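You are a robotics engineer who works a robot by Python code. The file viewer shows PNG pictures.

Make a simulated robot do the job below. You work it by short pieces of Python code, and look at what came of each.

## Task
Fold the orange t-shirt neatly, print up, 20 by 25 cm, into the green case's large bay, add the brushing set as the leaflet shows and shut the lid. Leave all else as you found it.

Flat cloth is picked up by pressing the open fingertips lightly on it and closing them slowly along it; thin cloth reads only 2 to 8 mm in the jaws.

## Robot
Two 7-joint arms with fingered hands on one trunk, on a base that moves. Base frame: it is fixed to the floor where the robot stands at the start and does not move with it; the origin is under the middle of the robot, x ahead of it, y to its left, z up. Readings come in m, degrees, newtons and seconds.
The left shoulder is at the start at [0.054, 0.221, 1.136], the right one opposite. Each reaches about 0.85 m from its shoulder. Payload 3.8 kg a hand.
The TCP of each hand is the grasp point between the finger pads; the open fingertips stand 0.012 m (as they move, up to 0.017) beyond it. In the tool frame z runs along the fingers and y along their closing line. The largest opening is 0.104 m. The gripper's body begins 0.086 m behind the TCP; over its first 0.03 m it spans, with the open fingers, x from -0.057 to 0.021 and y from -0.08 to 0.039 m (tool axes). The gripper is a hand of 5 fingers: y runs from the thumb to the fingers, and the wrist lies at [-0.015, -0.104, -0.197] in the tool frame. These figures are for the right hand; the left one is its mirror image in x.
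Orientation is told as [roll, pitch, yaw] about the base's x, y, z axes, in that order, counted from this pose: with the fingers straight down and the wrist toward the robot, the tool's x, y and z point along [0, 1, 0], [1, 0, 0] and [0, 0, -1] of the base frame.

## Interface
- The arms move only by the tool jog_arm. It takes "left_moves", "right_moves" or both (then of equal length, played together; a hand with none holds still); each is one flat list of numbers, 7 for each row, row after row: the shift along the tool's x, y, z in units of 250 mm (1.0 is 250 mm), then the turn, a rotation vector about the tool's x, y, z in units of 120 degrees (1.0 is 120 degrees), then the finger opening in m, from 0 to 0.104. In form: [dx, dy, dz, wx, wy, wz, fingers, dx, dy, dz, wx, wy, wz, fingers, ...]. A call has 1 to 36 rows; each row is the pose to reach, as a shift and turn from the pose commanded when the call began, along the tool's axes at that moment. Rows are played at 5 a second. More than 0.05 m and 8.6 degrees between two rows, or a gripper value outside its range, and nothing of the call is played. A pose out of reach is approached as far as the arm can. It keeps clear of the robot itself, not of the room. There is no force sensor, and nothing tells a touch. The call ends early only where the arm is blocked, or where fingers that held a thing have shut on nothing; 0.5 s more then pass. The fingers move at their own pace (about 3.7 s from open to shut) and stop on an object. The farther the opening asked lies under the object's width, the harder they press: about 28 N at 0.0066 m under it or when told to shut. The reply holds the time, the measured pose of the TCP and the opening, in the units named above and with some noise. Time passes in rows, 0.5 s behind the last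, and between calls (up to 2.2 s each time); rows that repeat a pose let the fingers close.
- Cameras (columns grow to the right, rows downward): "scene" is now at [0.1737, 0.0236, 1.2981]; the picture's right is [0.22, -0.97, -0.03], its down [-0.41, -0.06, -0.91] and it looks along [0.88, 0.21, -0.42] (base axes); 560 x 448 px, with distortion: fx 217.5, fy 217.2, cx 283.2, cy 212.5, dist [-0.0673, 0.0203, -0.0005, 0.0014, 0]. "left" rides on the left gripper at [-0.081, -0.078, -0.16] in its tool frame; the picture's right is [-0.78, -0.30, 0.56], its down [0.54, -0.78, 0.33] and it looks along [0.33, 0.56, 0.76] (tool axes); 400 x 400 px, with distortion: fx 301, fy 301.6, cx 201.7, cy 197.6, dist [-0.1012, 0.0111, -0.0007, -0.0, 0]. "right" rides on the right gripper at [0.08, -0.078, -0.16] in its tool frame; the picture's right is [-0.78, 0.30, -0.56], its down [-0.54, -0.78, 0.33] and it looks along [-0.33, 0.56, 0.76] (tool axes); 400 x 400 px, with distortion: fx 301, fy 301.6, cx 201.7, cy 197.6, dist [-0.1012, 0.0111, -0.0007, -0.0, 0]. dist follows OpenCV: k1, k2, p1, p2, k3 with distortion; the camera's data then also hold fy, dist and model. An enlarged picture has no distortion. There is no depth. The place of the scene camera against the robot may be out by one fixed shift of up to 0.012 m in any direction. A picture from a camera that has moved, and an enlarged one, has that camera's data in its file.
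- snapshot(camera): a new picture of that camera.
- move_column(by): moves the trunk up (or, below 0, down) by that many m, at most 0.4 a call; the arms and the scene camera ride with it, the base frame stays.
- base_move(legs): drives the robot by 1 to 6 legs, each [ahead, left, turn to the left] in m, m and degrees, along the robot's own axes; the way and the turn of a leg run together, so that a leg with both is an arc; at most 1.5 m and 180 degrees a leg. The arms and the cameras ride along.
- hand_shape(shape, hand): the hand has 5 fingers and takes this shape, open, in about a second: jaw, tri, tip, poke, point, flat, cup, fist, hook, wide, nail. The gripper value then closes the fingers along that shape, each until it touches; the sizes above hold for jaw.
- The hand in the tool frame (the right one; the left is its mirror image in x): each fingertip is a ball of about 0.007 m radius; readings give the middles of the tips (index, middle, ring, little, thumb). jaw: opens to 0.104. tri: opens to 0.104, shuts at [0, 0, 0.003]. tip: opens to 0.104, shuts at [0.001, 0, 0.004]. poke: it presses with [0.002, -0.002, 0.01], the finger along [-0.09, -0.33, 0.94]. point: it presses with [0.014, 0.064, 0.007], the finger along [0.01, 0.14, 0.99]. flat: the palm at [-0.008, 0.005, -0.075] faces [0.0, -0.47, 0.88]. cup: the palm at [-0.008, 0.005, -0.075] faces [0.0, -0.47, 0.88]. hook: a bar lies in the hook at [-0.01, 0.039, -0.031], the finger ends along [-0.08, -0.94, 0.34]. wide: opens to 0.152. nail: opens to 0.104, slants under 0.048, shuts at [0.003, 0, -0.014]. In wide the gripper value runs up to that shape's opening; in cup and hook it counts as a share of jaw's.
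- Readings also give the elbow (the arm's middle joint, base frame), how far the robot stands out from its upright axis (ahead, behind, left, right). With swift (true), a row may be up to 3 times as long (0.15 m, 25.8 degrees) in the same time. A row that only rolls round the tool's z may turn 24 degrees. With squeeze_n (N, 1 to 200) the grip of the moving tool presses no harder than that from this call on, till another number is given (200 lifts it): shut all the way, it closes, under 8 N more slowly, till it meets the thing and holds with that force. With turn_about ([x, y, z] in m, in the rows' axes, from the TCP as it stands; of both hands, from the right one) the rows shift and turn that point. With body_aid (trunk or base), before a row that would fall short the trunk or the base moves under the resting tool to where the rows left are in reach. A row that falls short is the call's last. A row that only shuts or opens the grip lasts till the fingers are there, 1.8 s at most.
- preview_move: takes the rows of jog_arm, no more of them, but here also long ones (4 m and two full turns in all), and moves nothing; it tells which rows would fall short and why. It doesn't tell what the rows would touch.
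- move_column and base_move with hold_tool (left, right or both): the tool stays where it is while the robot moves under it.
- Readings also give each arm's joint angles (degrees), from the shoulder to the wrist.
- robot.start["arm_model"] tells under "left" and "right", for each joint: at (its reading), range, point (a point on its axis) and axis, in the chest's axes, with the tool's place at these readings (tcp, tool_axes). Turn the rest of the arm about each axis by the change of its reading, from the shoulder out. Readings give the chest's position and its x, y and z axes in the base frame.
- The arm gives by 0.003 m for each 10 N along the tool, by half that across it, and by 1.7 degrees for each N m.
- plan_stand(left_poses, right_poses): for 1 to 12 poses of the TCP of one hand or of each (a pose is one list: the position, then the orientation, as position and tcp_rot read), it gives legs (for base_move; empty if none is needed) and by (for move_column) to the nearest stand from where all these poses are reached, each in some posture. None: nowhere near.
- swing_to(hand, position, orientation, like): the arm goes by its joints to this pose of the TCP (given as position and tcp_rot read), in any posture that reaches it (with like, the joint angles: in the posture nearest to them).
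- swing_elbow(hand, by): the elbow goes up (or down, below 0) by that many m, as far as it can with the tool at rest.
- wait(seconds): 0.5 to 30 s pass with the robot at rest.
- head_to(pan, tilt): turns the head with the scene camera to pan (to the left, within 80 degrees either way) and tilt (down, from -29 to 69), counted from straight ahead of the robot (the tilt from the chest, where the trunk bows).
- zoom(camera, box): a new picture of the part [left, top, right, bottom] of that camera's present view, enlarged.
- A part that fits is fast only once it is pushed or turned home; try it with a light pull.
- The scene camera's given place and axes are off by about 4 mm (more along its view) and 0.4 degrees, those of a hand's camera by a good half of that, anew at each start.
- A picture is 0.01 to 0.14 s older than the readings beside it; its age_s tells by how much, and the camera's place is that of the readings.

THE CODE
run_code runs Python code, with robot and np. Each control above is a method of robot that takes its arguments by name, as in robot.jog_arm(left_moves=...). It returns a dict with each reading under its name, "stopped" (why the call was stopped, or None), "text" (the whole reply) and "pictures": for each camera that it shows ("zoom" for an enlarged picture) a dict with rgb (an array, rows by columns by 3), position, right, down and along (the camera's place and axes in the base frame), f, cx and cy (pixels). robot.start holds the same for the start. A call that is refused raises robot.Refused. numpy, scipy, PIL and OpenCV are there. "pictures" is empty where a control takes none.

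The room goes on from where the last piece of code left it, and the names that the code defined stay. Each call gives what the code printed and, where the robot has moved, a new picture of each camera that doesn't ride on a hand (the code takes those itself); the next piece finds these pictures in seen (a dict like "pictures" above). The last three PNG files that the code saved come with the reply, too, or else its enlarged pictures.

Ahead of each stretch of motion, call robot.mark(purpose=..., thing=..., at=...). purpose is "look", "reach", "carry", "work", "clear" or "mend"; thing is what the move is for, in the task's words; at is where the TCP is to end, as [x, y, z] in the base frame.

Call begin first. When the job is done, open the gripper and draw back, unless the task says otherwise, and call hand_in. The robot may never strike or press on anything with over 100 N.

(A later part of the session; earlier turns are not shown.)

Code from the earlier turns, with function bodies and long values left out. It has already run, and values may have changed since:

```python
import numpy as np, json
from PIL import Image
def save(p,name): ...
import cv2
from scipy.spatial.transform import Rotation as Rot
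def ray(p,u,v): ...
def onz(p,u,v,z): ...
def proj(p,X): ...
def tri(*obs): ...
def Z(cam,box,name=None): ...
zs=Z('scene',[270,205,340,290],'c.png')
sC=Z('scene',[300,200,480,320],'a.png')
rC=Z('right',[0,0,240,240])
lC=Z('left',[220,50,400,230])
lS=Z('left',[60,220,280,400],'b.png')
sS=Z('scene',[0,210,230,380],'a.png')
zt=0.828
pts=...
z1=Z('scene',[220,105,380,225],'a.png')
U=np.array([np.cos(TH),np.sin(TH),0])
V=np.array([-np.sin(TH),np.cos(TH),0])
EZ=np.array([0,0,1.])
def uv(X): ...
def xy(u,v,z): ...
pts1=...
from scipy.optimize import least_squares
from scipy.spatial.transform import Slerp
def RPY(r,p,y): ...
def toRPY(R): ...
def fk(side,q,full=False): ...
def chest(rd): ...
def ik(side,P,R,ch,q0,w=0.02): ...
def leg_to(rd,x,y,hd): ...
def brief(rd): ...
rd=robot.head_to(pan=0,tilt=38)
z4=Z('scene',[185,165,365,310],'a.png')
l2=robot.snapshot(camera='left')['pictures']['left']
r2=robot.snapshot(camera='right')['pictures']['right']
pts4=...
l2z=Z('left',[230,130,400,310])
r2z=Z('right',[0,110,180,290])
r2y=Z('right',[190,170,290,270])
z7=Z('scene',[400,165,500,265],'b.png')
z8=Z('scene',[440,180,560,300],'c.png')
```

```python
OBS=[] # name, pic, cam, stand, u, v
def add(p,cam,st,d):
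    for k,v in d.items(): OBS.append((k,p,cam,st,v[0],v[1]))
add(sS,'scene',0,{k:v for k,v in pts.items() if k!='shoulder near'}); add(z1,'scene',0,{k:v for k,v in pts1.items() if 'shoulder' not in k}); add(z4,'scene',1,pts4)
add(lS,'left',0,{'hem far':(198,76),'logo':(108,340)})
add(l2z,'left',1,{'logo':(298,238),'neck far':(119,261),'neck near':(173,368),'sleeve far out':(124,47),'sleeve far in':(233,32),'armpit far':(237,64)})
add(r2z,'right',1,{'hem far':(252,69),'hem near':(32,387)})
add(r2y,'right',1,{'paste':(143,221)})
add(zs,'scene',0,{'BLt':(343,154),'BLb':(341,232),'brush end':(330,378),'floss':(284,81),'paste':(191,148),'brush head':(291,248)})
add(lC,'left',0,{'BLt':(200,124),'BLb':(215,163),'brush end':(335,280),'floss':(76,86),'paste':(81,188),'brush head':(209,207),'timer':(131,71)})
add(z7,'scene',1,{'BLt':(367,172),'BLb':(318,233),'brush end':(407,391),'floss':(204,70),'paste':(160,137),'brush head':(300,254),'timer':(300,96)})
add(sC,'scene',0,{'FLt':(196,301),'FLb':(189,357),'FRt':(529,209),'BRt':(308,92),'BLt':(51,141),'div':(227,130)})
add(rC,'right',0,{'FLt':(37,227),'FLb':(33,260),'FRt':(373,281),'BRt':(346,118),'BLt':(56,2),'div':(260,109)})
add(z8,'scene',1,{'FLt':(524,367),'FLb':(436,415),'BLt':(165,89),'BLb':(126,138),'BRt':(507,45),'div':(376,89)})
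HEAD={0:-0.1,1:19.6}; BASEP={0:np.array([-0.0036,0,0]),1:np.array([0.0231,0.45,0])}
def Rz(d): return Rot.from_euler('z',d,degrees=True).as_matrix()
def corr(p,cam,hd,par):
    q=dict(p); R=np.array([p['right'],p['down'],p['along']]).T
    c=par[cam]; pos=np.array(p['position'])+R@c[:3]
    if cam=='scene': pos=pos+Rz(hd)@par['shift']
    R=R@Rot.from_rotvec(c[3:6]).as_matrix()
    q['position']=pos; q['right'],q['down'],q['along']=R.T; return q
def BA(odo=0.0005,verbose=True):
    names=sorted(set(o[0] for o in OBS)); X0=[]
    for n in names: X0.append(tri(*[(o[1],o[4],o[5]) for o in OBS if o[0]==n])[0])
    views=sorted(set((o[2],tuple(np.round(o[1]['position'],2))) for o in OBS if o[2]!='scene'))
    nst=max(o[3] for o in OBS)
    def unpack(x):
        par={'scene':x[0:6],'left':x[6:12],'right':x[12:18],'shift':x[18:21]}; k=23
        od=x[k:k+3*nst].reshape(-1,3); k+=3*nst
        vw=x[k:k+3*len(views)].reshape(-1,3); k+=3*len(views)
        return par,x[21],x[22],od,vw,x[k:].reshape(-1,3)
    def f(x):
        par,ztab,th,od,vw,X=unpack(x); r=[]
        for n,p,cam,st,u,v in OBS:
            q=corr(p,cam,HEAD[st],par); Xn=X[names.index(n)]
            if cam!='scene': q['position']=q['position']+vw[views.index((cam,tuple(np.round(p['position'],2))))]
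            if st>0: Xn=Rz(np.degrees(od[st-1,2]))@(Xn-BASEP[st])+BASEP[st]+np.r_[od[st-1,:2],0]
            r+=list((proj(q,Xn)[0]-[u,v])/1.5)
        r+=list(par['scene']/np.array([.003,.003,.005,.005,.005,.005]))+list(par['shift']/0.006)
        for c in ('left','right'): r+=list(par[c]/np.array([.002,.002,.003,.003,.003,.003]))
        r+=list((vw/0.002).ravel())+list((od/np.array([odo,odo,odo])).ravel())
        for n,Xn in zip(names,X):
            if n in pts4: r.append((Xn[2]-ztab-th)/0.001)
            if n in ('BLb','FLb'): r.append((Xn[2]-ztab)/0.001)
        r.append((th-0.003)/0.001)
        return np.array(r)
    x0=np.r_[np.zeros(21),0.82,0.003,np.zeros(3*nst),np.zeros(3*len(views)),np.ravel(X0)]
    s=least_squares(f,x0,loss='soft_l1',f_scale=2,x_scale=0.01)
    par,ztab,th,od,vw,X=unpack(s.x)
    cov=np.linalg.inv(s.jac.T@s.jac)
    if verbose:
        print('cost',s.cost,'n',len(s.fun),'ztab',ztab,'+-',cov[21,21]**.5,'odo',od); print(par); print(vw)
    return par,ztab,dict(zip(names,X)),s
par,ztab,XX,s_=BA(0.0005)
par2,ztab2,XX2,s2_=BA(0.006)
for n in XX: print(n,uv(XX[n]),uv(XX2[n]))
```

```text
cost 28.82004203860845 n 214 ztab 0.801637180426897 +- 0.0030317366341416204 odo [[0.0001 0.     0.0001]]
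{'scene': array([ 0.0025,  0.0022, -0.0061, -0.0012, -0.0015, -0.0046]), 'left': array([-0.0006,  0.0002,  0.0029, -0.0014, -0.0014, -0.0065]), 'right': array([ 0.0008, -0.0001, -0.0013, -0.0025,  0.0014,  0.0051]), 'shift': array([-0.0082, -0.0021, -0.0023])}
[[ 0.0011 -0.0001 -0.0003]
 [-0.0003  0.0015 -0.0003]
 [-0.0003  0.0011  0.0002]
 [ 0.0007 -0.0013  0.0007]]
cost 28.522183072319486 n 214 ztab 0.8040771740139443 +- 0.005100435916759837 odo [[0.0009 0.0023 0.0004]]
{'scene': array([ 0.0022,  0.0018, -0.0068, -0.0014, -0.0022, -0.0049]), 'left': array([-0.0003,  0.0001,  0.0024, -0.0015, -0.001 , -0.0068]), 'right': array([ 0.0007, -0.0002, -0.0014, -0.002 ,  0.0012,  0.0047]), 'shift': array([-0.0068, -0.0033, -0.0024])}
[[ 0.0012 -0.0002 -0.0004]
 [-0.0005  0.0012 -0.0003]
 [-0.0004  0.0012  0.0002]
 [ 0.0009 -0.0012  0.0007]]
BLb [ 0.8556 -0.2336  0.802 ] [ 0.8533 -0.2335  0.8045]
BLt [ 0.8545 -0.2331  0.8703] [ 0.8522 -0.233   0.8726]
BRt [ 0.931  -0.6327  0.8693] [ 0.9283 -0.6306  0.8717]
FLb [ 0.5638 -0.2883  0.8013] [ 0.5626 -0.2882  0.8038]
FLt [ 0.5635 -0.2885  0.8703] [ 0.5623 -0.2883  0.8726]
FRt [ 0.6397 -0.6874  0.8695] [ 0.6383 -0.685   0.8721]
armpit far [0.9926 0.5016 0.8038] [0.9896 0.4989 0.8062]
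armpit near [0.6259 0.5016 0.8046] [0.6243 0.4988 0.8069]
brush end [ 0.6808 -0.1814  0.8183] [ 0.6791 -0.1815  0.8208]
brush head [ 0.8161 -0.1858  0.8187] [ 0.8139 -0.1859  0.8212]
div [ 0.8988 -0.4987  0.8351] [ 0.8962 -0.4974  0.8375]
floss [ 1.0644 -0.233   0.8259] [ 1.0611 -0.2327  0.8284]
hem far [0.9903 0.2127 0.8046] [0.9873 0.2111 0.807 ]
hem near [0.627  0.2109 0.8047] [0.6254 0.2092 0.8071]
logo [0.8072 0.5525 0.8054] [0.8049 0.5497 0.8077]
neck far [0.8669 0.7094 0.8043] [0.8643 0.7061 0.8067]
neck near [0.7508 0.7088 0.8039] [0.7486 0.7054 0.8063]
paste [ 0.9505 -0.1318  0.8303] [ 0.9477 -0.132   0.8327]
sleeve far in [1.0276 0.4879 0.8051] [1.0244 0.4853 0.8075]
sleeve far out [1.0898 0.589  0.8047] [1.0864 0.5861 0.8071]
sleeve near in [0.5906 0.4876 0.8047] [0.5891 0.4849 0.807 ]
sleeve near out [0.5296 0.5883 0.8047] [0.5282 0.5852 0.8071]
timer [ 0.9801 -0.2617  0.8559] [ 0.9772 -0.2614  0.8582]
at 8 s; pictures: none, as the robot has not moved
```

```python
PAR={k:(par[k]+par2[k])/2 for k in par}; ZT=0.803
from PIL import ImageDraw
def C(p,cam,hd=None):
    return corr(p,cam,rd['robot x, y, heading'][2] if hd is None else hd,PAR)
def ortho(ps,u0,u1,v0,v1,z,res=0.001,grid=0.05,name=None,marks=()):
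    if isinstance(ps,dict): ps=[ps]
    us=np.arange(u1,u0,-res); vs=np.arange(v1,v0,-res)
    UU,VV=np.meshgrid(us,vs,indexing='ij'); X=UU[...,None]*U+VV[...,None]*V+z*EZ
    out=np.zeros(UU.shape+(3,),np.uint8)
    for p in ps:
        px=proj(p,X.reshape(-1,3)).reshape(UU.shape+(2,)).astype(np.float32)
        im=cv2.remap(p['rgb'],px[...,0],px[...,1],cv2.INTER_CUBIC)
        H,W=p['rgb'].shape[:2]; ok=(px[...,0]>=0)&(px[...,0]<W-1)&(px[...,1]>=0)&(px[...,1]<H-1)&((X-p['position'])@p['along']>0.02)
        out[ok]=im[ok]
    raw=out.copy(); I=Image.fromarray(out); d=ImageDraw.Draw(I,'RGBA')
    if grid:
        for u in np.arange(np.ceil(u0/grid)*grid,u1,grid):
            y=(u1-u)/res; d.line([(0,y),(I.width,y)],fill=(255,255,255,70)); d.text((2,y),'%.2f'%u,fill=(0,0,0,255))
        for v in np.arange(np.ceil(v0/grid)*grid,v1,grid):
            x=(v1-v)/res; d.line([(x,0),(x,I.height)],fill=(255,255,255,70)); d.text((x+2,2),'%.2f'%v,fill=(0,0,0,255))
    for m in marks:
        x=(v1-m[1])/res; y=(u1-m[0])/res; d.ellipse([x-3,y-3,x+3,y+3],outline=(255,0,0,255))
    if name: I.save(name)
    return raw
_=ortho(C(z4,'scene'),0.45,1.15,0.1,0.8,ZT+0.003,name='a.png')
_=ortho([C(l2z,'left'),C(r2z,'right')],0.45,1.15,0.1,0.8,ZT+0.003,name='b.png')
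ch=chest(rd)
for name,P,rp in [('pinch',(0.908,0.21,0.812),0),('pinch',(0.88,0.21,0.812),0),('hang',(0.93,0.21,1.21),-35),('lay',(0.54,0.21,0.82),-20),('lay',(0.50,0.21,0.82),-20),('lay',(0.50,0.21,0.82),0),('lay',(0.46,0.21,0.82),0)]:
    for s,sg in (('left',1),('right',-1)):
        q,e,a=ik(s,xy(P[0],0.44+sg*P[1],P[2]),RPY(0,rp,19.3),ch,rd[s+'_joint angles']); print(name,P,rp,s,q.round(0),round(e,4),round(a,1))
```

```text
pinch (0.908, 0.21, 0.812) 0 left [ 71.   6. -41.  11.  39. -36.   2.] 0.007 1.5
pinch (0.908, 0.21, 0.812) 0 right [  73.    4.  -69.   11. -121.   35. -169.] 0.0054 1.2
pinch (0.88, 0.21, 0.812) 0 left [ 64.  18. -54.  37.  43. -45.  17.] 0.0 0.0
pinch (0.88, 0.21, 0.812) 0 right [  67.   17.  -67.   39. -134.   44. -153.] 0.0 0.0
hang (0.93, 0.21, 1.21) -35 left [ 80.  32. -46.  72.  31. -54.  30.] 0.0 0.0
hang (0.93, 0.21, 1.21) -35 right [  87.   33.  -59.   72. -148.   54. -139.] 0.0 0.0
lay (0.54, 0.21, 0.82) -20 left [ 37.  78. -87. 134. -26. -58. 103.] 0.0 0.0
lay (0.54, 0.21, 0.82) -20 right [ -33.   22.    2.  133. -161.   38. -169.] 0.0165 12.1
lay (0.5, 0.21, 0.82) -20 left [ 37.  82. -94. 139. -33. -62. 107.] 0.0 0.0
lay (0.5, 0.21, 0.82) -20 right [ -43.   22.    5.  138. -161.   34. -169.] 0.0179 12.5
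lay (0.5, 0.21, 0.82) 0 left [ 42.  82. -83. 139.   9. -58.  84.] 0.0 0.0
lay (0.5, 0.21, 0.82) 0 right [ 105.   59. -144.  138. -161.   63.  -74.] 0.006 4.1
lay (0.46, 0.21, 0.82) 0 left [  82.   83. -129.  141.    3.  -55.   93.] 0.0156 1.5
lay (0.46, 0.21, 0.82) 0 right [ 103.   59. -144.  141. -161.   66.  -73.] 0.0144 7.0
at 8 s; pictures: a.png, b.png
```

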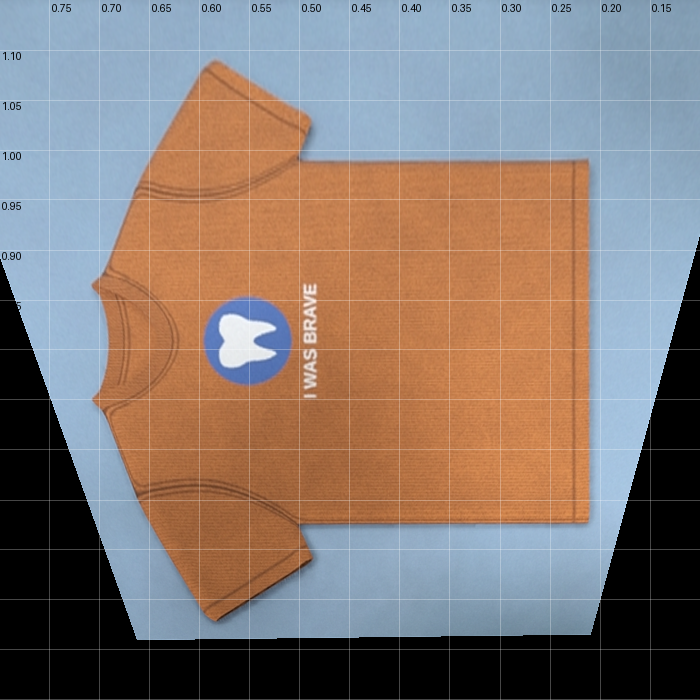

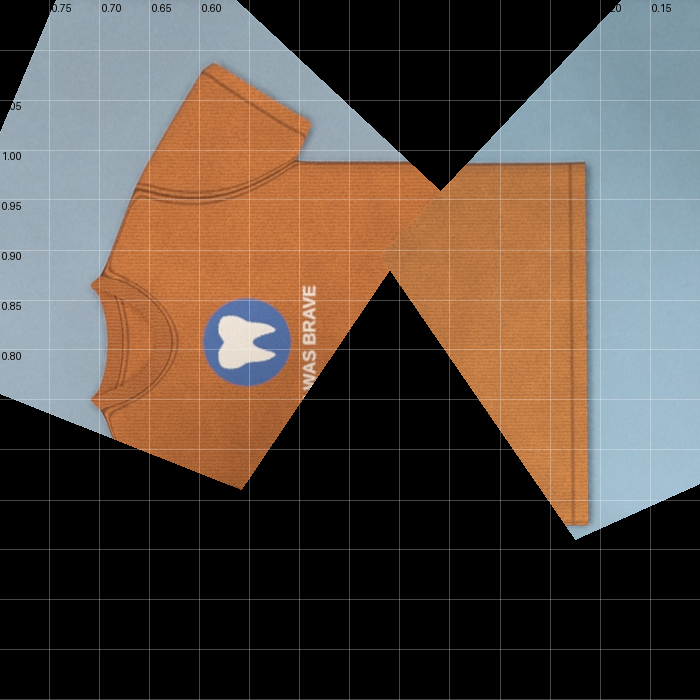

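```python
from scipy.interpolate import PchipInterpolator
SIDES=('left','right'); CMD={}
def sync(rd,sides=SIDES):
    for s in sides: CMD[s]=[np.array(rd[s+'_position']),RPY(*rd[s+'_tcp_rot']),CMD[s][2] if s in CMD else 0.104]
sync(rd)
TD=19.3
def W(u,v,z,roll=0,pitch=0,yaw=0,g=None):
    # pose in the table's axes
    return [xy(u,v,z),Rz(TD)@RPY(roll,pitch,yaw),g]
def sample(wps,step=0.035,ang=7.0,ease=True,start=None,minrows=2):
    # wps: {side:[pose,...]} equal lengths; returns {side:[pose per row]}
    seq={}
    for s,w in wps.items():
        L=[list((start or CMD)[s])]
        for p in w: L.append([np.array(p[0]),p[1],L[-1][2] if p[2] is None else p[2]])
        seq[s]=L
    n=len(next(iter(seq.values()))); t=[0]
    for i in range(1,n):
        c=1e-3
        for L in seq.values():
            c=max(c,np.linalg.norm(L[i][0]-L[i-1][0])/step,np.degrees(Rot.from_matrix(L[i][1]@L[i-1][1].T).magnitude())/ang)
        t.append(t[-1]+c)
    t=np.array(t); fn={}
    for s,L in seq.items():
        fn[s]=(PchipInterpolator(t,np.array([l[0] for l in L])),Slerp(t,Rot.from_matrix([l[1] for l in L])),np.array([l[2] for l in L]))
    N=max(minrows,int(np.ceil(t[-1]))+(2 if ease else 0))
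    while True:
        sp=np.ones(N)
        if ease and N>=4: sp[0]=sp[-1]=0.35; sp[1]=sp[-2]=0.75
        tt=np.minimum(np.cumsum(sp)/sp.sum()*t[-1],t[-1])
        out={s:[[f[0](x),f[1](x).as_matrix(),float(np.interp(x,t,f[2]))] for x in tt] for s,f in fn.items()}
        ok=True
        for s,o in out.items():
            A=[seq[s][0]]+o
            for a,b in zip(A[:-1],A[1:]):
                if np.linalg.norm(a[0]-b[0])>0.048 or np.degrees(Rot.from_matrix(a[1]@b[1].T).magnitude())>8.3: ok=False
        if ok: return out
        N+=1
def rows(s,poses):
    P,R,_=CMD[s]; o=[]
    for p,r,g in poses:
        o+=list(R.T@(p-P)/0.25)+list(np.degrees(Rot.from_matrix(R.T@r).as_rotvec())/120)+[float(np.clip(g,0,0.152))]
    return [round(float(x),6) for x in o]
def preview(out):
    n=len(next(iter(out.values()))); idx=np.unique(np.linspace(0,n-1,min(n,36)).round().astype(int))
    r=robot.preview_move(**{s+'_moves':rows(s,[o[i] for i in idx]) for s,o in out.items()}); print(r['text']); return r
def play(out,quiet=False,**kw):
    global rd
    n=len(next(iter(out.values()))); k=int(np.ceil(n/36)); b=np.linspace(0,n,k+1).round().astype(int)
    for i0,i1 in zip(b[:-1],b[1:]):
        rd=robot.jog_arm(**{s+'_moves':rows(s,o[i0:i1]) for s,o in out.items()},**kw)
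        for s,o in out.items(): CMD[s]=list(o[i1-1])
        if rd['stopped']:
            print('STOPPED',rd['text']); sync(rd,out.keys()); break
    if not quiet: state()
    return rd
def state():
    print('t',rd['t'],'stopped',rd['stopped'],'chest',uv(rd['chest position']))
    for s in SIDES:
        P=np.array(rd[s+'_position']); R=RPY(*rd[s+'_tcp_rot'])
        print(s,'uvz',uv(P),'err mm',((uv(P)-uv(CMD[s][0]))*1000).round(1),'rot',toRPY(Rz(-TD)@R).round(1),'open',rd[s+'_opening'],'q',np.round(rd[s+'_joint angles']).astype(int).tolist())
def tips(s):
    P=np.array(rd[s+'_position']); R=RPY(*rd[s+'_tcp_rot']); return np.array([uv(P+R@np.array(t)) for t in rd[s+'_fingertips']])
def track(s,poses,ch,q0,every=3):
    q=q0
    for i,p in enumerate(poses):
        q,e,a=ik(s,p[0],p[1],ch,q)
        if i%every==0 or e>0.002 or i==len(poses)-1: print(s,i,uv(p[0]).round(3),q.round(0),round(e,4),round(a,1))
    return q
ch2=(ch[0]+0.05*U+0.025*V,ch[1])
qa=np.array(rd['right_joint angles']); qb,e,a=ik('right',*W(0.86,0.238,0.98)[:2],ch2,[70,40,-65,70,45,-65,35]); print(qb,e,a)
for t in np.linspace(0,1,9):
    p,T,pp=fk('right',qa+(qb-qa)*t,True); print(uv(ch2[0]+ch2[1]@p).round(3),uv(ch2[0]+ch2[1]@pp[5]).round(3))
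for q0 in (qb,qb*[1,1,1,1,1,-1,1]+[0,0,0,0,-180,0,-180]):
    print('---')
    o=sample({'right':[W(0.908,0.238,0.815),W(0.93,0.238,1.0,pitch=-15),W(0.98,0.238,1.21,pitch=-30),W(0.57,0.238,0.83,pitch=-20)]},start={'right':W(0.86,0.238,0.98,g=0.05)})
    track('right',o['right'],ch2,q0,5)
```

```text
[ 71.4661  41.4454 -62.2492  84.0282  48.8208 -70.1947  39.2221] 5.487056148524384e-07 0.00010016514666522439
[0.699 0.147 1.231] [0.595 0.13  1.429]
[0.716 0.271 1.25 ] [0.625 0.137 1.405]
[0.723 0.349 1.318] [0.652 0.146 1.379]
[0.759 0.359 1.395] [0.677 0.156 1.35 ]
[0.832 0.314 1.423] [0.699 0.167 1.318]
[0.913 0.254 1.368] [0.718 0.18  1.285]
[0.957 0.214 1.244] [0.734 0.194 1.25 ]
[0.938 0.212 1.098] [0.747 0.208 1.214]
[0.86  0.238 0.98 ] [0.755 0.223 1.177]
---
right 0 [0.863 0.238 0.966] [ 70.  41. -63.  83.  48. -68.  39.] 0.0 0.0
right 5 [0.895 0.238 0.835] [ 64.  30. -67.  61.  43. -51.  36.] 0.0 0.0
right 10 [0.915 0.238 0.84 ] [ 64.  29. -67.  58.  40. -47.  37.] 0.0 0.0
right 15 [0.927 0.238 0.974] [ 70.  37. -63.  75.  38. -55.  41.] 0.0 0.0
right 20 [0.953 0.238 1.105] [ 80.  36. -60.  74.  39. -59.  38.] 0.0 0.0
right 25 [0.979 0.238 1.207] [ 89.  31. -58.  67.  39. -57.  34.] 0.0 0.0
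right 30 [0.968 0.238 1.206] [ 88.  33. -57.  71.  39. -59.  35.] 0.0 0.0
right 35 [0.924 0.238 1.184] [ 84.  40. -57.  85.  39. -64.  40.] 0.0 0.0
right 40 [0.848 0.238 1.13 ] [ 75.  53. -57. 106.  37. -68.  51.] 0.0 0.0
right 45 [0.741 0.238 1.031] [ 60.  69. -61. 130.  26. -66.  68.] 0.0 0.0
right 49 [0.634 0.238 0.911] [  68.   78. -100.  141.   -4.  -63.   94.] 0.0045 0.2
right 50 [0.604 0.238 0.874] [  73.   77. -115.  141.  -15.  -66.  102.] 0.0028 0.1
right 52 [0.57  0.238 0.83 ] [  66.   74. -120.  139.  -26.  -68.  109.] 0.0 0.0
---
right 0 [0.863 0.238 0.966] [  70.   41.  -63.   83. -132.   68. -141.] 0.0 0.0
right 5 [0.895 0.238 0.835] [  64.   30.  -67.   61. -137.   51. -144.] 0.0 0.0
right 10 [0.915 0.238 0.84 ] [  64.   29.  -67.   58. -139.   47. -143.] 0.0 0.0
right 15 [0.927 0.238 0.974] [  70.   37.  -63.   75. -142.   55. -139.] 0.0 0.0
right 20 [0.953 0.238 1.105] [  80.   36.  -60.   74. -141.   59. -142.] 0.0 0.0
right 25 [0.979 0.238 1.207] [  89.   31.  -58.   67. -141.   57. -146.] 0.0 0.0
right 30 [0.968 0.238 1.206] [  88.   33.  -57.   71. -141.   59. -145.] 0.0 0.0
right 35 [0.924 0.238 1.184] [  84.   40.  -57.   85. -141.   64. -140.] 0.0 0.0
right 40 [0.848 0.238 1.13 ] [  75.   53.  -57.  106. -143.   68. -129.] 0.0 0.0
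right 45 [0.741 0.238 1.031] [  60.   69.  -61.  130. -154.   66. -112.] 0.0 0.0
right 47 [0.69  0.238 0.976] [ 112.   72. -125.  137. -161.   61.  -89.] 0.0029 2.0
right 48 [0.662 0.238 0.945] [ 117.   71. -135.  139. -161.   61.  -85.] 0.0082 5.7
right 49 [0.634 0.238 0.911] [ 121.   65. -144.  140. -161.   63.  -78.] 0.0142 9.6
right 50 [0.604 0.238 0.874] [ 116.   58. -144.  140. -161.   69.  -72.] 0.0209 13.8
right 51 [0.581 0.238 0.844] [ 109.   48. -144.  139. -161.   77.  -63.] 0.027 16.7
right 52 [0.57  0.238 0.83 ] [ 106.   43. -144.  138. -161.   82.  -58.] 0.0299 17.8
at 8 s; pictures: none, as the robot has not moved
```

```python
B=xy(0.208,0.445,0)
robot.mark(purpose='reach',thing='orange t-shirt',at=list(xy(0.907,0.238,0.85)))
rd=robot.base_move(legs=[leg_to(rd,B[0],B[1],19.3)]); brief(rd)
p=W(0.84,0.238,1.0)
rd=robot.swing_to(hand='right',position=list(p[0]),orientation=list(toRPY(p[1])),like=[71,42,-62,86,49,-70,39]); brief(rd)
sync(rd)
o=sample({'left':[W(0.86,0.652,1.0,g=0.06),W(0.907,0.652,0.85,g=0.05)],'right':[W(0.885,0.238,0.92,g=0.06),W(0.907,0.238,0.85,g=0.05)]},step=0.04)
preview(o)
```

```text
t 9.3 stopped None
left uvz [0.7588 0.6676 1.2939] rot [0.1, 0.4, 19.0] open 0.1037 q [96.3, 35.0, -40.6, 84.0, 57.2, -111.0, 30.0]
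right uvz [0.6851 0.1484 1.2313] rot [0.3, 0.1, 19.6] open 0.1037 q [88.1, 64.3, -43.5, 107.9, -104.5, 100.7, -145.1]
base uv [0.2079 0.443 ] 19.2 chest [0.2018 0.4454 1.2139] [-0.285, 0.171]
t 14.1 stopped None
left uvz [0.7588 0.6673 1.2937] rot [0.1, 0.4, 18.9] open 0.1037 q [96.3, 34.9, -40.6, 84.0, 57.1, -111.0, 30.0]
right uvz [0.8395 0.2383 0.9994] rot [0.1, 0.1, 19.5] open 0.1037 q [71.0, 41.7, -58.7, 86.1, 49.0, -73.6, 37.9]
base uv [0.2076 0.4429] 19.2 chest [0.2019 0.4454 1.2138] [-0.285, 0.171]
every row is in reach
left fingertips at the last pose, as now bent (base frame): [[0.697, 0.929, 0.848], [0.692, 0.945, 0.846], [0.688, 0.962, 0.85], [0.68, 0.975, 0.869], [0.585, 0.896, 0.849]]
right fingertips at the last pose, as now bent (base frame): [[0.831, 0.549, 0.848], [0.838, 0.533, 0.847], [0.843, 0.517, 0.851], [0.846, 0.502, 0.87], [0.723, 0.505, 0.849]]
at 14 s; pictures: scene
```

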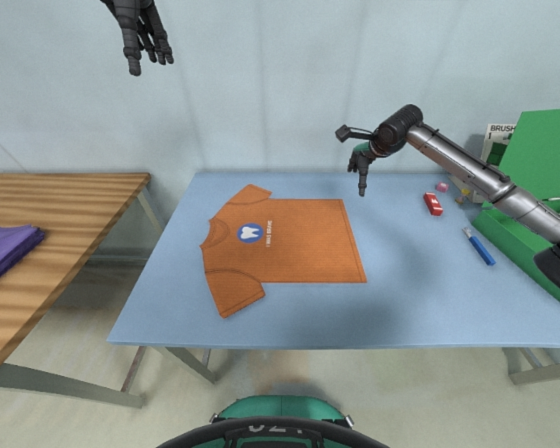

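```python
zL=Z('scene',[465,110,535,180],'c.png')
play(o)
for s in SIDES: print(s,np.array(rd[s+'_fingertips']),tips(s))
def snap(cam): return robot.snapshot(camera=cam)['pictures'][cam]
l3=snap('left'); r3=snap('right')
Image.fromarray(np.hstack([l3['rgb'],r3['rgb']])).save('a.png')
_=ortho([C(l3,'left'),C(r3,'right')],0.7,1.15,0.1,0.8,ZT+0.003,name='b.png',marks=[(0.907,0.652),(0.907,0.238)])
```

```text
t 17.4 stopped None chest [0.2018 0.4454 1.2134]
left uvz [0.9063 0.6516 0.8498] err mm [-0.7 -0.4 -0.2] rot [-0.1  0.1 -0.1] open 0.0509 q [64, 24, -58, 52, 42, -52, 27]
right uvz [0.9073 0.2376 0.8502] err mm [ 0.3 -0.4  0.2] rot [ 0.1  0.  -0.3] open 0.049 q [66, 25, -62, 52, 44, -51, 28]
left [[-0.0064  0.032   0.0041]
 [ 0.0112  0.0327  0.0034]
 [ 0.0268  0.0333  0.0004]
 [ 0.0417  0.0346 -0.0122]
 [ 0.0002 -0.0329  0.0033]] [[0.9383 0.6451 0.8457]
 [0.939  0.6627 0.8463]
 [0.9396 0.6783 0.8493]
 [0.941  0.6932 0.8619]
 [0.8734 0.6518 0.8466]]
right [[ 0.0056  0.0318  0.0036]
 [-0.011   0.0321  0.0035]
 [-0.0265  0.0331  0.0003]
 [-0.0421  0.0346 -0.0118]
 [ 0.0003 -0.0326  0.0028]] [[0.9391 0.243  0.8466]
 [0.9394 0.2264 0.8467]
 [0.9403 0.2109 0.8499]
 [0.9417 0.1953 0.8619]
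 [0.8747 0.238  0.8474]]
at 17 s; pictures: scene, c.png, a.png, b.png
```

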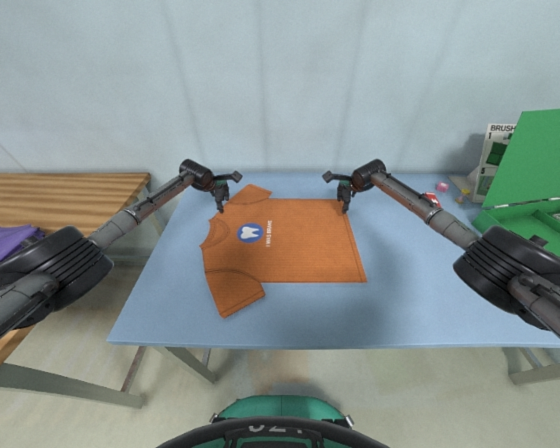

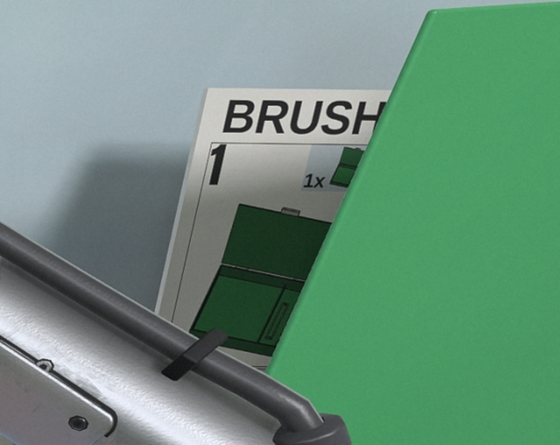

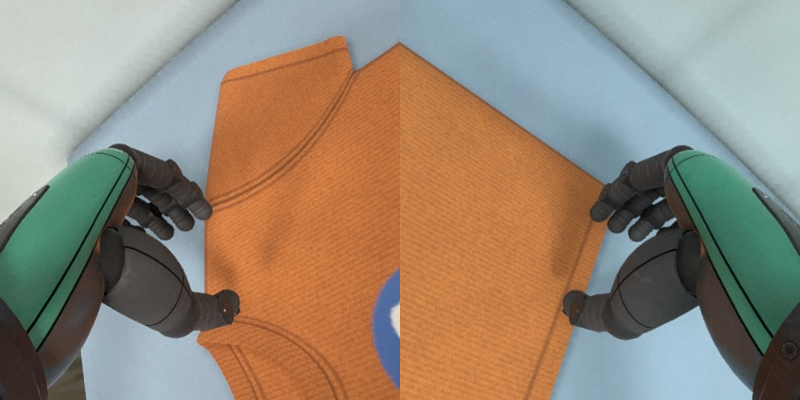

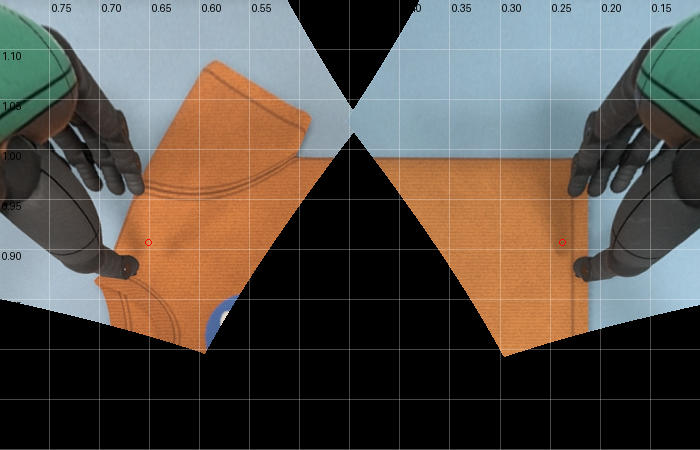

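```python
def touch(sides,z0,zmin,dz=0.002,thr=0.0011):
    # lower till the measured height lags the commanded one
    out=sample({s:[[np.r_[CMD[s][0][:2],z0],CMD[s][1],None]] for s in sides},step=0.012)
    play(out,quiet=True); done={s:False for s in sides}
    while True:
        for s in sides:
            e=rd[s+'_position'][2]-CMD[s][0][2]
            print(s,'cmd %.4f lag %.1f'%(CMD[s][0][2],e*1000),'tipz',tips(s)[[0,1,4],2].round(4),'open',rd[s+'_opening'],toRPY(Rz(-TD)@RPY(*rd[s+'_tcp_rot'])).round(1))
            if e>thr or CMD[s][0][2]-dz<zmin-1e-6: done[s]=True
        if all(done.values()) or rd['stopped']: break
        play({s:[[CMD[s][0]-dz*EZ,CMD[s][1],CMD[s][2]]] for s in sides if not done[s]},quiet=True)
touch(SIDES,0.819,0.809)
l4=snap('left'); r4=snap('right')
Image.fromarray(np.hstack([Z('left',[140,160,320,340])['rgb'],Z('right',[80,160,260,340])['rgb']])).save('a.png')
```

```text
left cmd 0.8190 lag 0.5 tipz [0.8154 0.816  0.8163] open 0.0509 [-0.1  0.1  0. ]
right cmd 0.8190 lag 0.2 tipz [0.8156 0.8157 0.8164] open 0.0492 [ 0.1  0.  -0.4]
left cmd 0.8170 lag 0.4 tipz [0.8133 0.8139 0.8142] open 0.0509 [-0.1  0.1  0. ]
right cmd 0.8170 lag 0.9 tipz [0.8143 0.8144 0.8151] open 0.0492 [ 0.1  0.  -0.4]
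left cmd 0.8150 lag 1.7 tipz [0.8126 0.8133 0.8134] open 0.05 [-0.2  0.   0. ]
right cmd 0.8150 lag 0.8 tipz [0.8123 0.8123 0.8142] open 0.0496 [ 0.1 -0.1 -0.4]
left cmd 0.8150 lag 1.2 tipz [0.8121 0.8128 0.8129] open 0.0496 [-0.2  0.   0. ]
right cmd 0.8130 lag 2.4 tipz [0.8119 0.8119 0.8119] open 0.0502 [ 0.1 -0.1 -0.4]
at 22 s; pictures: scene, a.png
```

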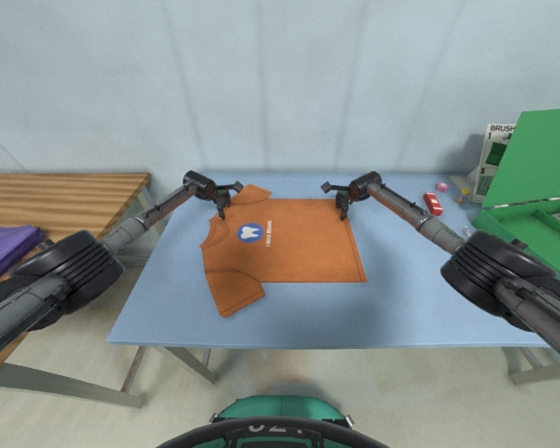

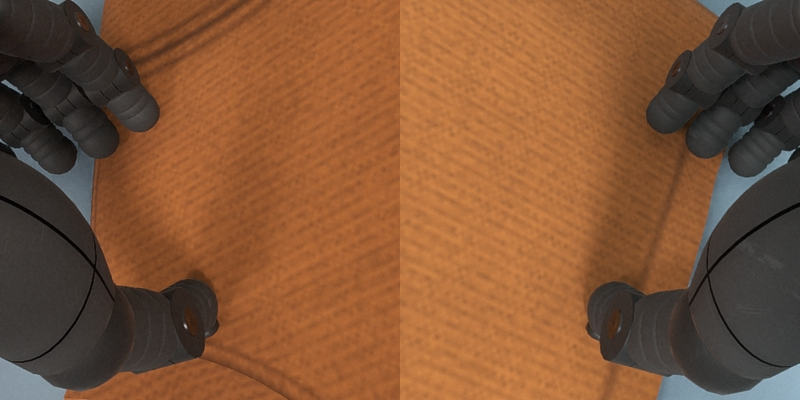

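```python
robot.mark(purpose='work',thing='orange t-shirt (pinch on the fold line)',at=list(xy(0.907,0.652,0.815)))
def grip(sides,g1,n=10,dz=0.0,hold=2,**kw):
    out={}
    for s in sides:
        P,R,g0=CMD[s]
        out[s]=[[P+dz*EZ*(i+1)/n,R,g0+(g1-g0)*(i+1)/n] for i in range(n)]; out[s]+= [out[s][-1]]*hold
    return play(out,**kw)
CMD['left'][0]=CMD['left'][0]
grip(SIDES,0.0,n=12)
for s in SIDES: print(s,tips(s))
def hands(name='a.png',box=(140,160,320,340)):
    a=Z('left',list(box)); b=Z('right',[400-box[2],box[1],400-box[0],box[3]])
    Image.fromarray(np.hstack([a['rgb'],b['rgb']])).save(name); return a,b
_=hands()
zz=Z('scene',[190,170,380,325],'b.png')
```

```text
t 26.7 stopped None chest [0.2008 0.4455 1.2136]
left uvz [0.9064 0.6512 0.8168] err mm [-0.6 -0.8  1.8] rot [-0.2  0.  -0.1] open 0.0042 q [63, 21, -58, 46, 41, -48, 25]
right uvz [0.9074 0.237  0.8149] err mm [ 0.4 -1.   1.9] rot [ 0.2 -0.1 -0.4] open 0.0053 q [64, 22, -62, 45, 43, -46, 27]
left [[0.9177 0.6472 0.812 ]
 [0.9148 0.6625 0.8141]
 [0.9103 0.6788 0.8156]
 [0.9117 0.6938 0.8287]
 [0.9043 0.6517 0.8174]]
right [[0.9196 0.2378 0.8105]
 [0.9144 0.2258 0.812 ]
 [0.9121 0.2101 0.8154]
 [0.9144 0.1935 0.8267]
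 [0.9064 0.2372 0.8166]]
at 27 s; pictures: scene, a.png, b.png
```

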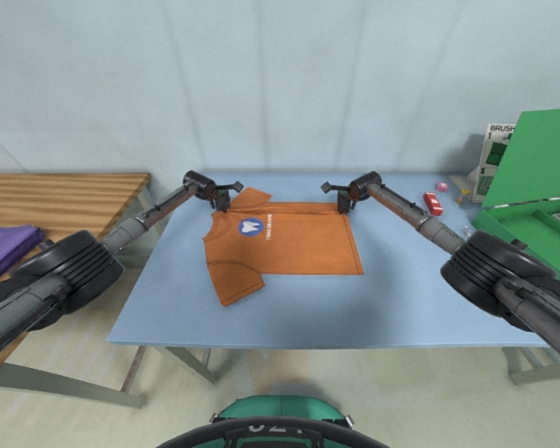

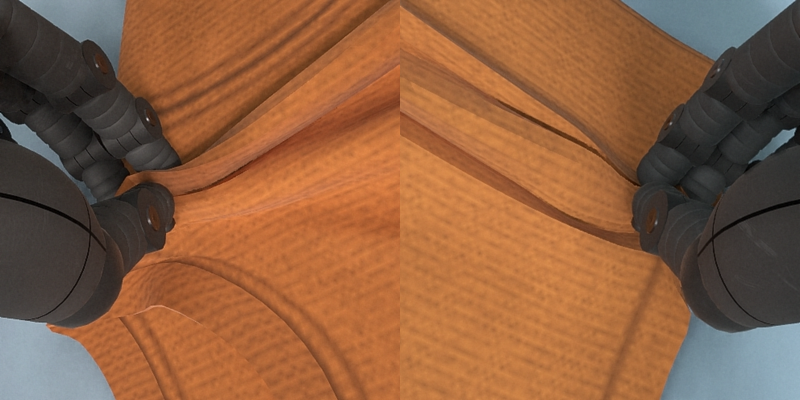

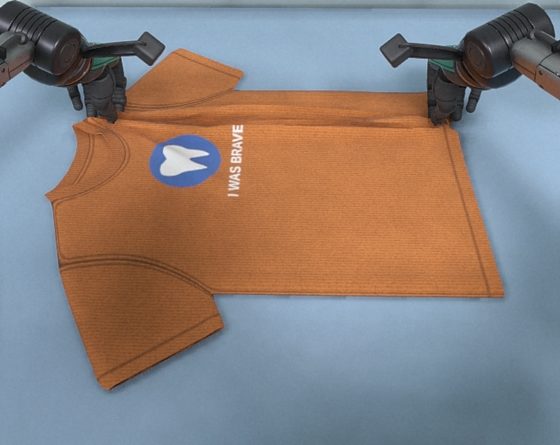

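```python
robot.mark(purpose='work',thing='orange t-shirt (lift to turn it over and fold one side)',at=list(xy(0.98,0.652,1.21)))
o=sample({'left':[W(0.907,0.654,0.90)],'right':[W(0.907,0.236,0.90)]},step=0.015)
play(o)
l5=snap('left'); r5=snap('right')
Image.fromarray(np.hstack([l5['rgb'],r5['rgb']])).save('a.png')
zz=Z('scene',[190,150,380,305],'b.png')
zz=Z('scene',[310,175,380,245],'c.png')
```

```text
t 29.1 stopped None chest [0.2016 0.4454 1.2144]
left uvz [0.9074 0.6539 0.8998] err mm [ 0.4 -0.1 -0.2] rot [-0.1  0.1 -0.1] open 0.0015 q [66, 26, -55, 57, 42, -59, 26]
right uvz [0.9077 0.2348 0.9007] err mm [ 0.7 -1.2  0.7] rot [ 0.1  0.  -0.3] open 0.0053 q [69, 28, -61, 57, 46, -57, 29]
at 30 s; pictures: scene, a.png, b.png, c.png
```

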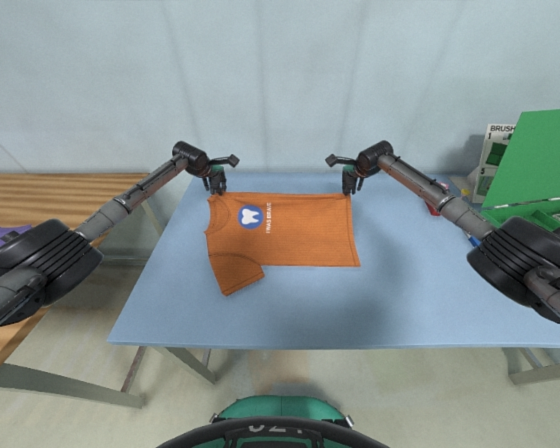

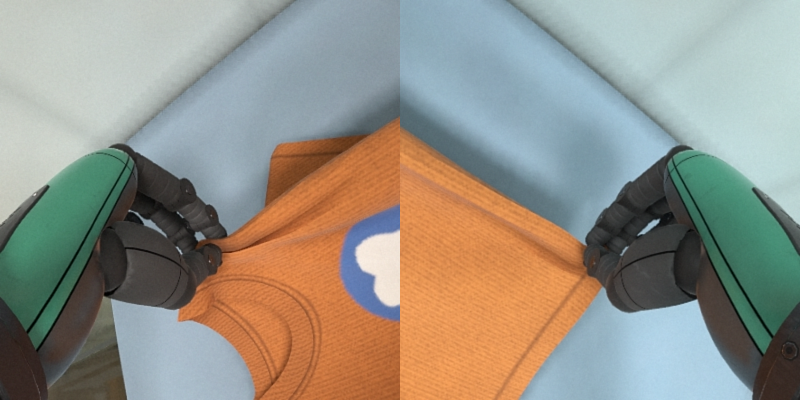

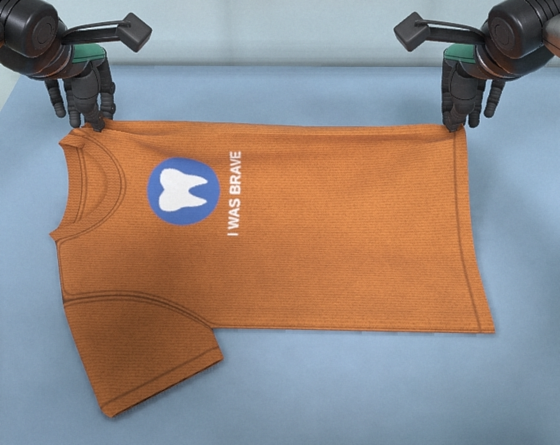

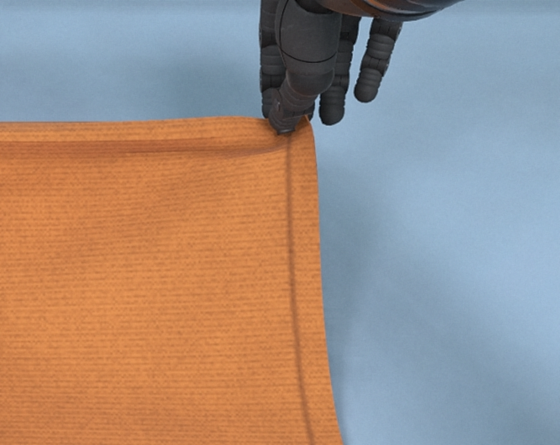

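```python
def both(u,z,pitch=0,vl=0.654,vr=0.236): return W(u,vl,z,pitch=pitch),W(u,vr,z,pitch=pitch)
def two(lst): return {'left':[a for a,b in lst],'right':[b for a,b in lst]}
o=sample(two([both(0.935,1.04,-10),both(0.98,1.185,-25)]),step=0.025)
preview(o); play(o)
l5=snap('left'); r5=snap('right')
Image.fromarray(np.hstack([l5['rgb'],r5['rgb']])).save('a.png')
zh=Z('scene',[170,50,400,235],'b.png')
```

```text
every row is in reach
left fingertips at the last pose, as now bent (base frame): [[0.721, 0.936, 1.186], [0.712, 0.955, 1.186], [0.701, 0.968, 1.186], [0.693, 0.981, 1.198], [0.707, 0.94, 1.185]]
right fingertips at the last pose, as now bent (base frame): [[0.859, 0.551, 1.187], [0.859, 0.539, 1.187], [0.86, 0.522, 1.188], [0.862, 0.506, 1.2], [0.846, 0.546, 1.186]]
t 32.8 stopped None chest [0.2022 0.4452 1.2133]
left uvz [0.9801 0.6543 1.1854] err mm [0.1 0.3 0.4] rot [  0.  -25.1  -0.1] open 0.0013 q [87, 25, -51, 58, 38, -58, 26]
right uvz [0.9805 0.2349 1.1853] err mm [ 0.5 -1.1  0.3] rot [ -0.2 -25.   -0.1] open 0.0011 q [89, 27, -57, 58, 41, -57, 28]
at 34 s; pictures: scene, a.png, b.png
```

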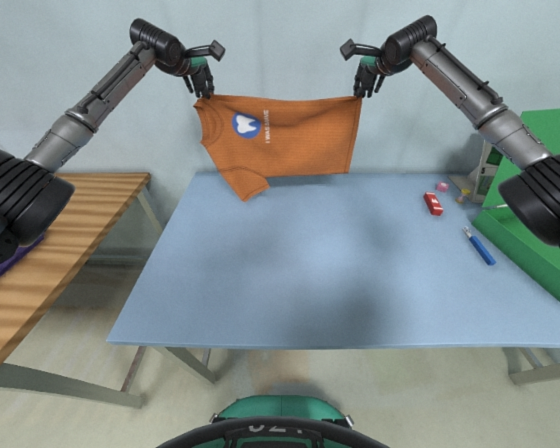

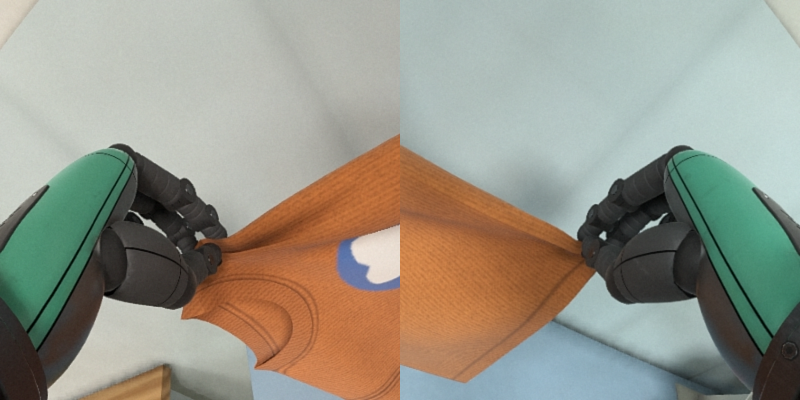

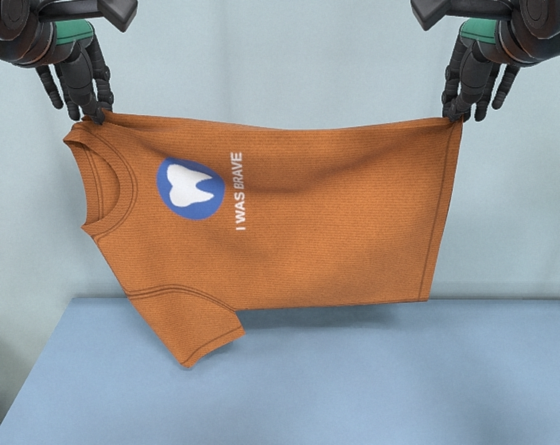

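```python
def onu(p,a,b,u):
    o,d=ray(p,a,b); return uv(o+d*(u-o@U)/(d@U))
c=C(zh,'scene')
for n,(a,b) in {'tip':(187,367),'hem':(428,301),'armpit':(238,311),'sag':(290,129),'logo':(191,188),'neck1':(64,139),'neck2':(81,228)}.items(): print(n,onu(c,a,b,0.97),onu(c,a,b,0.93),uv(onz(c,a,b,ZT)))
print(uv(tri((c,428,301),(C(r5,'right'),66,383))[0]),uv(tri((c,81,228),(C(l5,'left'),257,371))[0]))
for s in SIDES: print(s,tips(s))
```

```text
tip [0.97   0.5937 0.8047] [0.93   0.5842 0.8381] [0.9721 0.5942 0.803 ]
hem [0.97   0.2179 0.9357] [0.93   0.2317 0.9609] [1.1803 0.1452 0.803 ]
armpit [0.97   0.5027 0.9162] [0.93   0.4989 0.9426] [1.1411 0.5192 0.803 ]
sag [0.97   0.4287 1.1702] [0.93   0.4295 1.1809] [2.3459 0.4033 0.803 ]
logo [0.97   0.5533 1.101 ] [0.93   0.5463 1.1159] [1.7658 0.6924 0.803 ]
neck1 [0.97   0.6987 1.1582] [0.93   0.6827 1.1696] [2.214 1.197 0.803]
neck2 [0.97   0.7076 1.047 ] [0.93   0.691  1.0654] [1.5027 0.9283 0.803 ]
[0.9779 0.2161 0.9306] [0.9698 0.7067 1.0469]
left [[0.9917 0.6458 1.1866]
 [0.9878 0.6657 1.1858]
 [0.982  0.6812 1.187 ]
 [0.9792 0.6967 1.1976]
 [0.9784 0.6526 1.1849]]
right [[0.9927 0.2426 1.1857]
 [0.9855 0.2246 1.1845]
 [0.9831 0.2081 1.1862]
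 [0.9796 0.1922 1.1981]
 [0.9829 0.2377 1.1871]]
at 34 s; pictures: none, as the robot has not moved
```

```python
robot.mark(purpose='work',thing='orange t-shirt (lay it print down, first side folded)',at=list(xy(0.575,0.654,0.825)))
o=sample(two([both(0.955,1.188,-25,0.655,0.235),both(0.915,1.155,-25,0.655,0.235),both(0.77,1.01,-18,0.655,0.235),both(0.625,0.865,-12,0.655,0.235),both(0.575,0.826,-12,0.655,0.235)]),step=0.022)
print(len(o['left'])); r_=preview(o)
if 'every row' in r_['text']:
    play(o)
    _=hands(box=(100,100,400,400))
    zh=Z('scene',[160,170,400,365],'b.png')
    _=ortho(C(zh,'scene'),0.45,1.05,0.1,0.8,ZT+0.003,name='c.png')
```

```text
28
every row is in reach
left fingertips at the last pose, as now bent (base frame): [[0.339, 0.803, 0.825], [0.33, 0.821, 0.825], [0.319, 0.834, 0.827], [0.314, 0.848, 0.839], [0.325, 0.806, 0.826]]
right fingertips at the last pose, as now bent (base frame): [[0.475, 0.424, 0.824], [0.474, 0.405, 0.824], [0.476, 0.388, 0.827], [0.482, 0.373, 0.839], [0.468, 0.416, 0.828]]
t 39.7 stopped None chest [0.2017 0.4453 1.2137]
left uvz [0.5752 0.655  0.8262] err mm [ 0.2 -0.   0.2] rot [  0.1 -12.    0.1] open 0.0013 q [22, 74, -65, 137, -8, -61, 87]
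right uvz [0.575  0.2347 0.8256] err mm [ 0.  -0.3 -0.4] rot [ -0.1 -12.2  -0.5] open 0.0011 q [28, 75, -72, 137, -9, -61, 90]
at 40 s; pictures: scene, a.png, b.png, c.png
```

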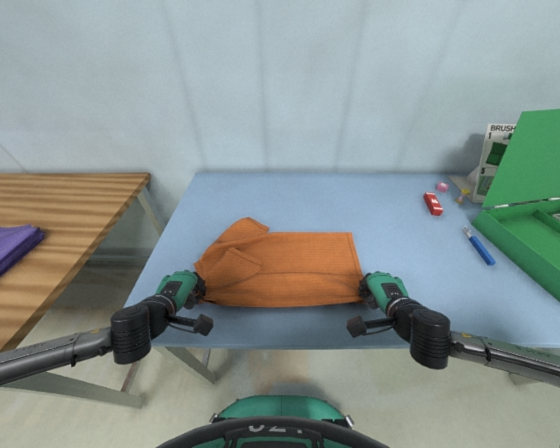

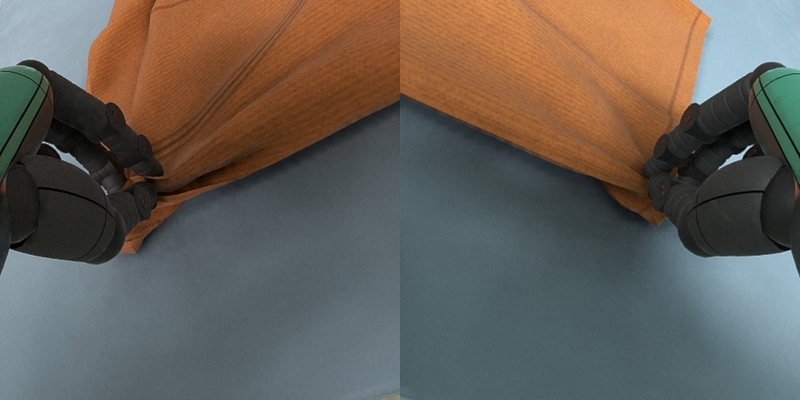

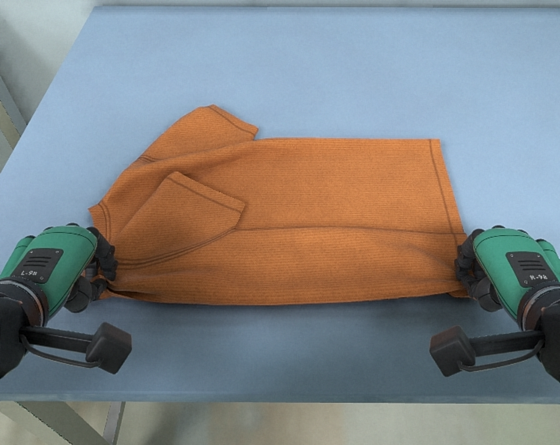

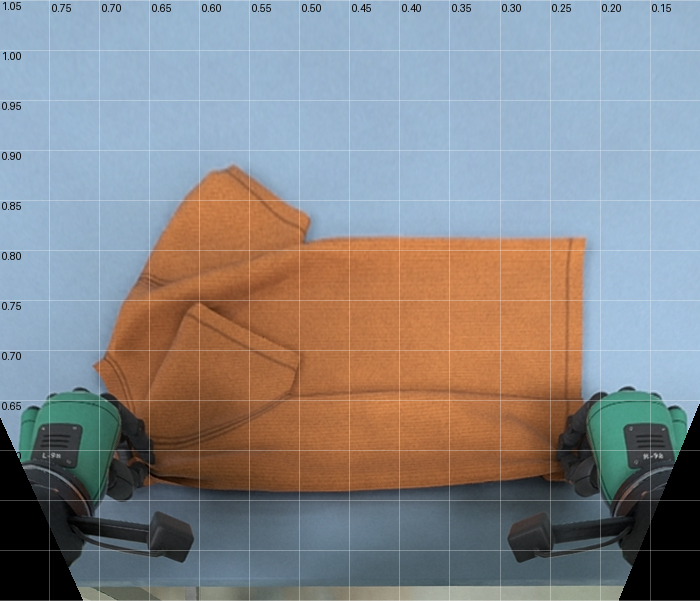

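```python
o=sample(two([both(0.56,0.820,-10,0.656,0.234),both(0.542,0.818,-8,0.656,0.234)]),step=0.01)
r_=preview(o)
if 'every row' in r_['text']:
    play(o)
    _=hands(box=(100,100,400,400))
    zh=Z('scene',[160,180,400,375],'b.png')
    _=ortho(C(zh,'scene'),0.45,1.05,0.1,0.8,ZT+0.003,name='c.png')
```

```text
every row is in reach
left fingertips at the last pose, as now bent (base frame): [[0.308, 0.793, 0.816], [0.298, 0.811, 0.816], [0.288, 0.824, 0.819], [0.283, 0.838, 0.831], [0.293, 0.796, 0.818]]
right fingertips at the last pose, as now bent (base frame): [[0.444, 0.412, 0.815], [0.443, 0.393, 0.816], [0.445, 0.376, 0.818], [0.452, 0.361, 0.831], [0.437, 0.405, 0.82]]
t 41.3 stopped None chest [0.2012 0.4456 1.2134]
left uvz [0.5422 0.6557 0.819 ] err mm [ 0.2 -0.3  1. ] rot [-0.  -8.2  0.1] open 0.0013 q [20, 77, -66, 140, -7, -62, 88]
right uvz [0.5422 0.2343 0.8179] err mm [ 0.2  0.3 -0.1] rot [-0.1 -8.1 -0.1] open 0.0011 q [26, 77, -73, 140, -7, -62, 90]
at 41 s; pictures: scene, a.png, b.png, c.png
```

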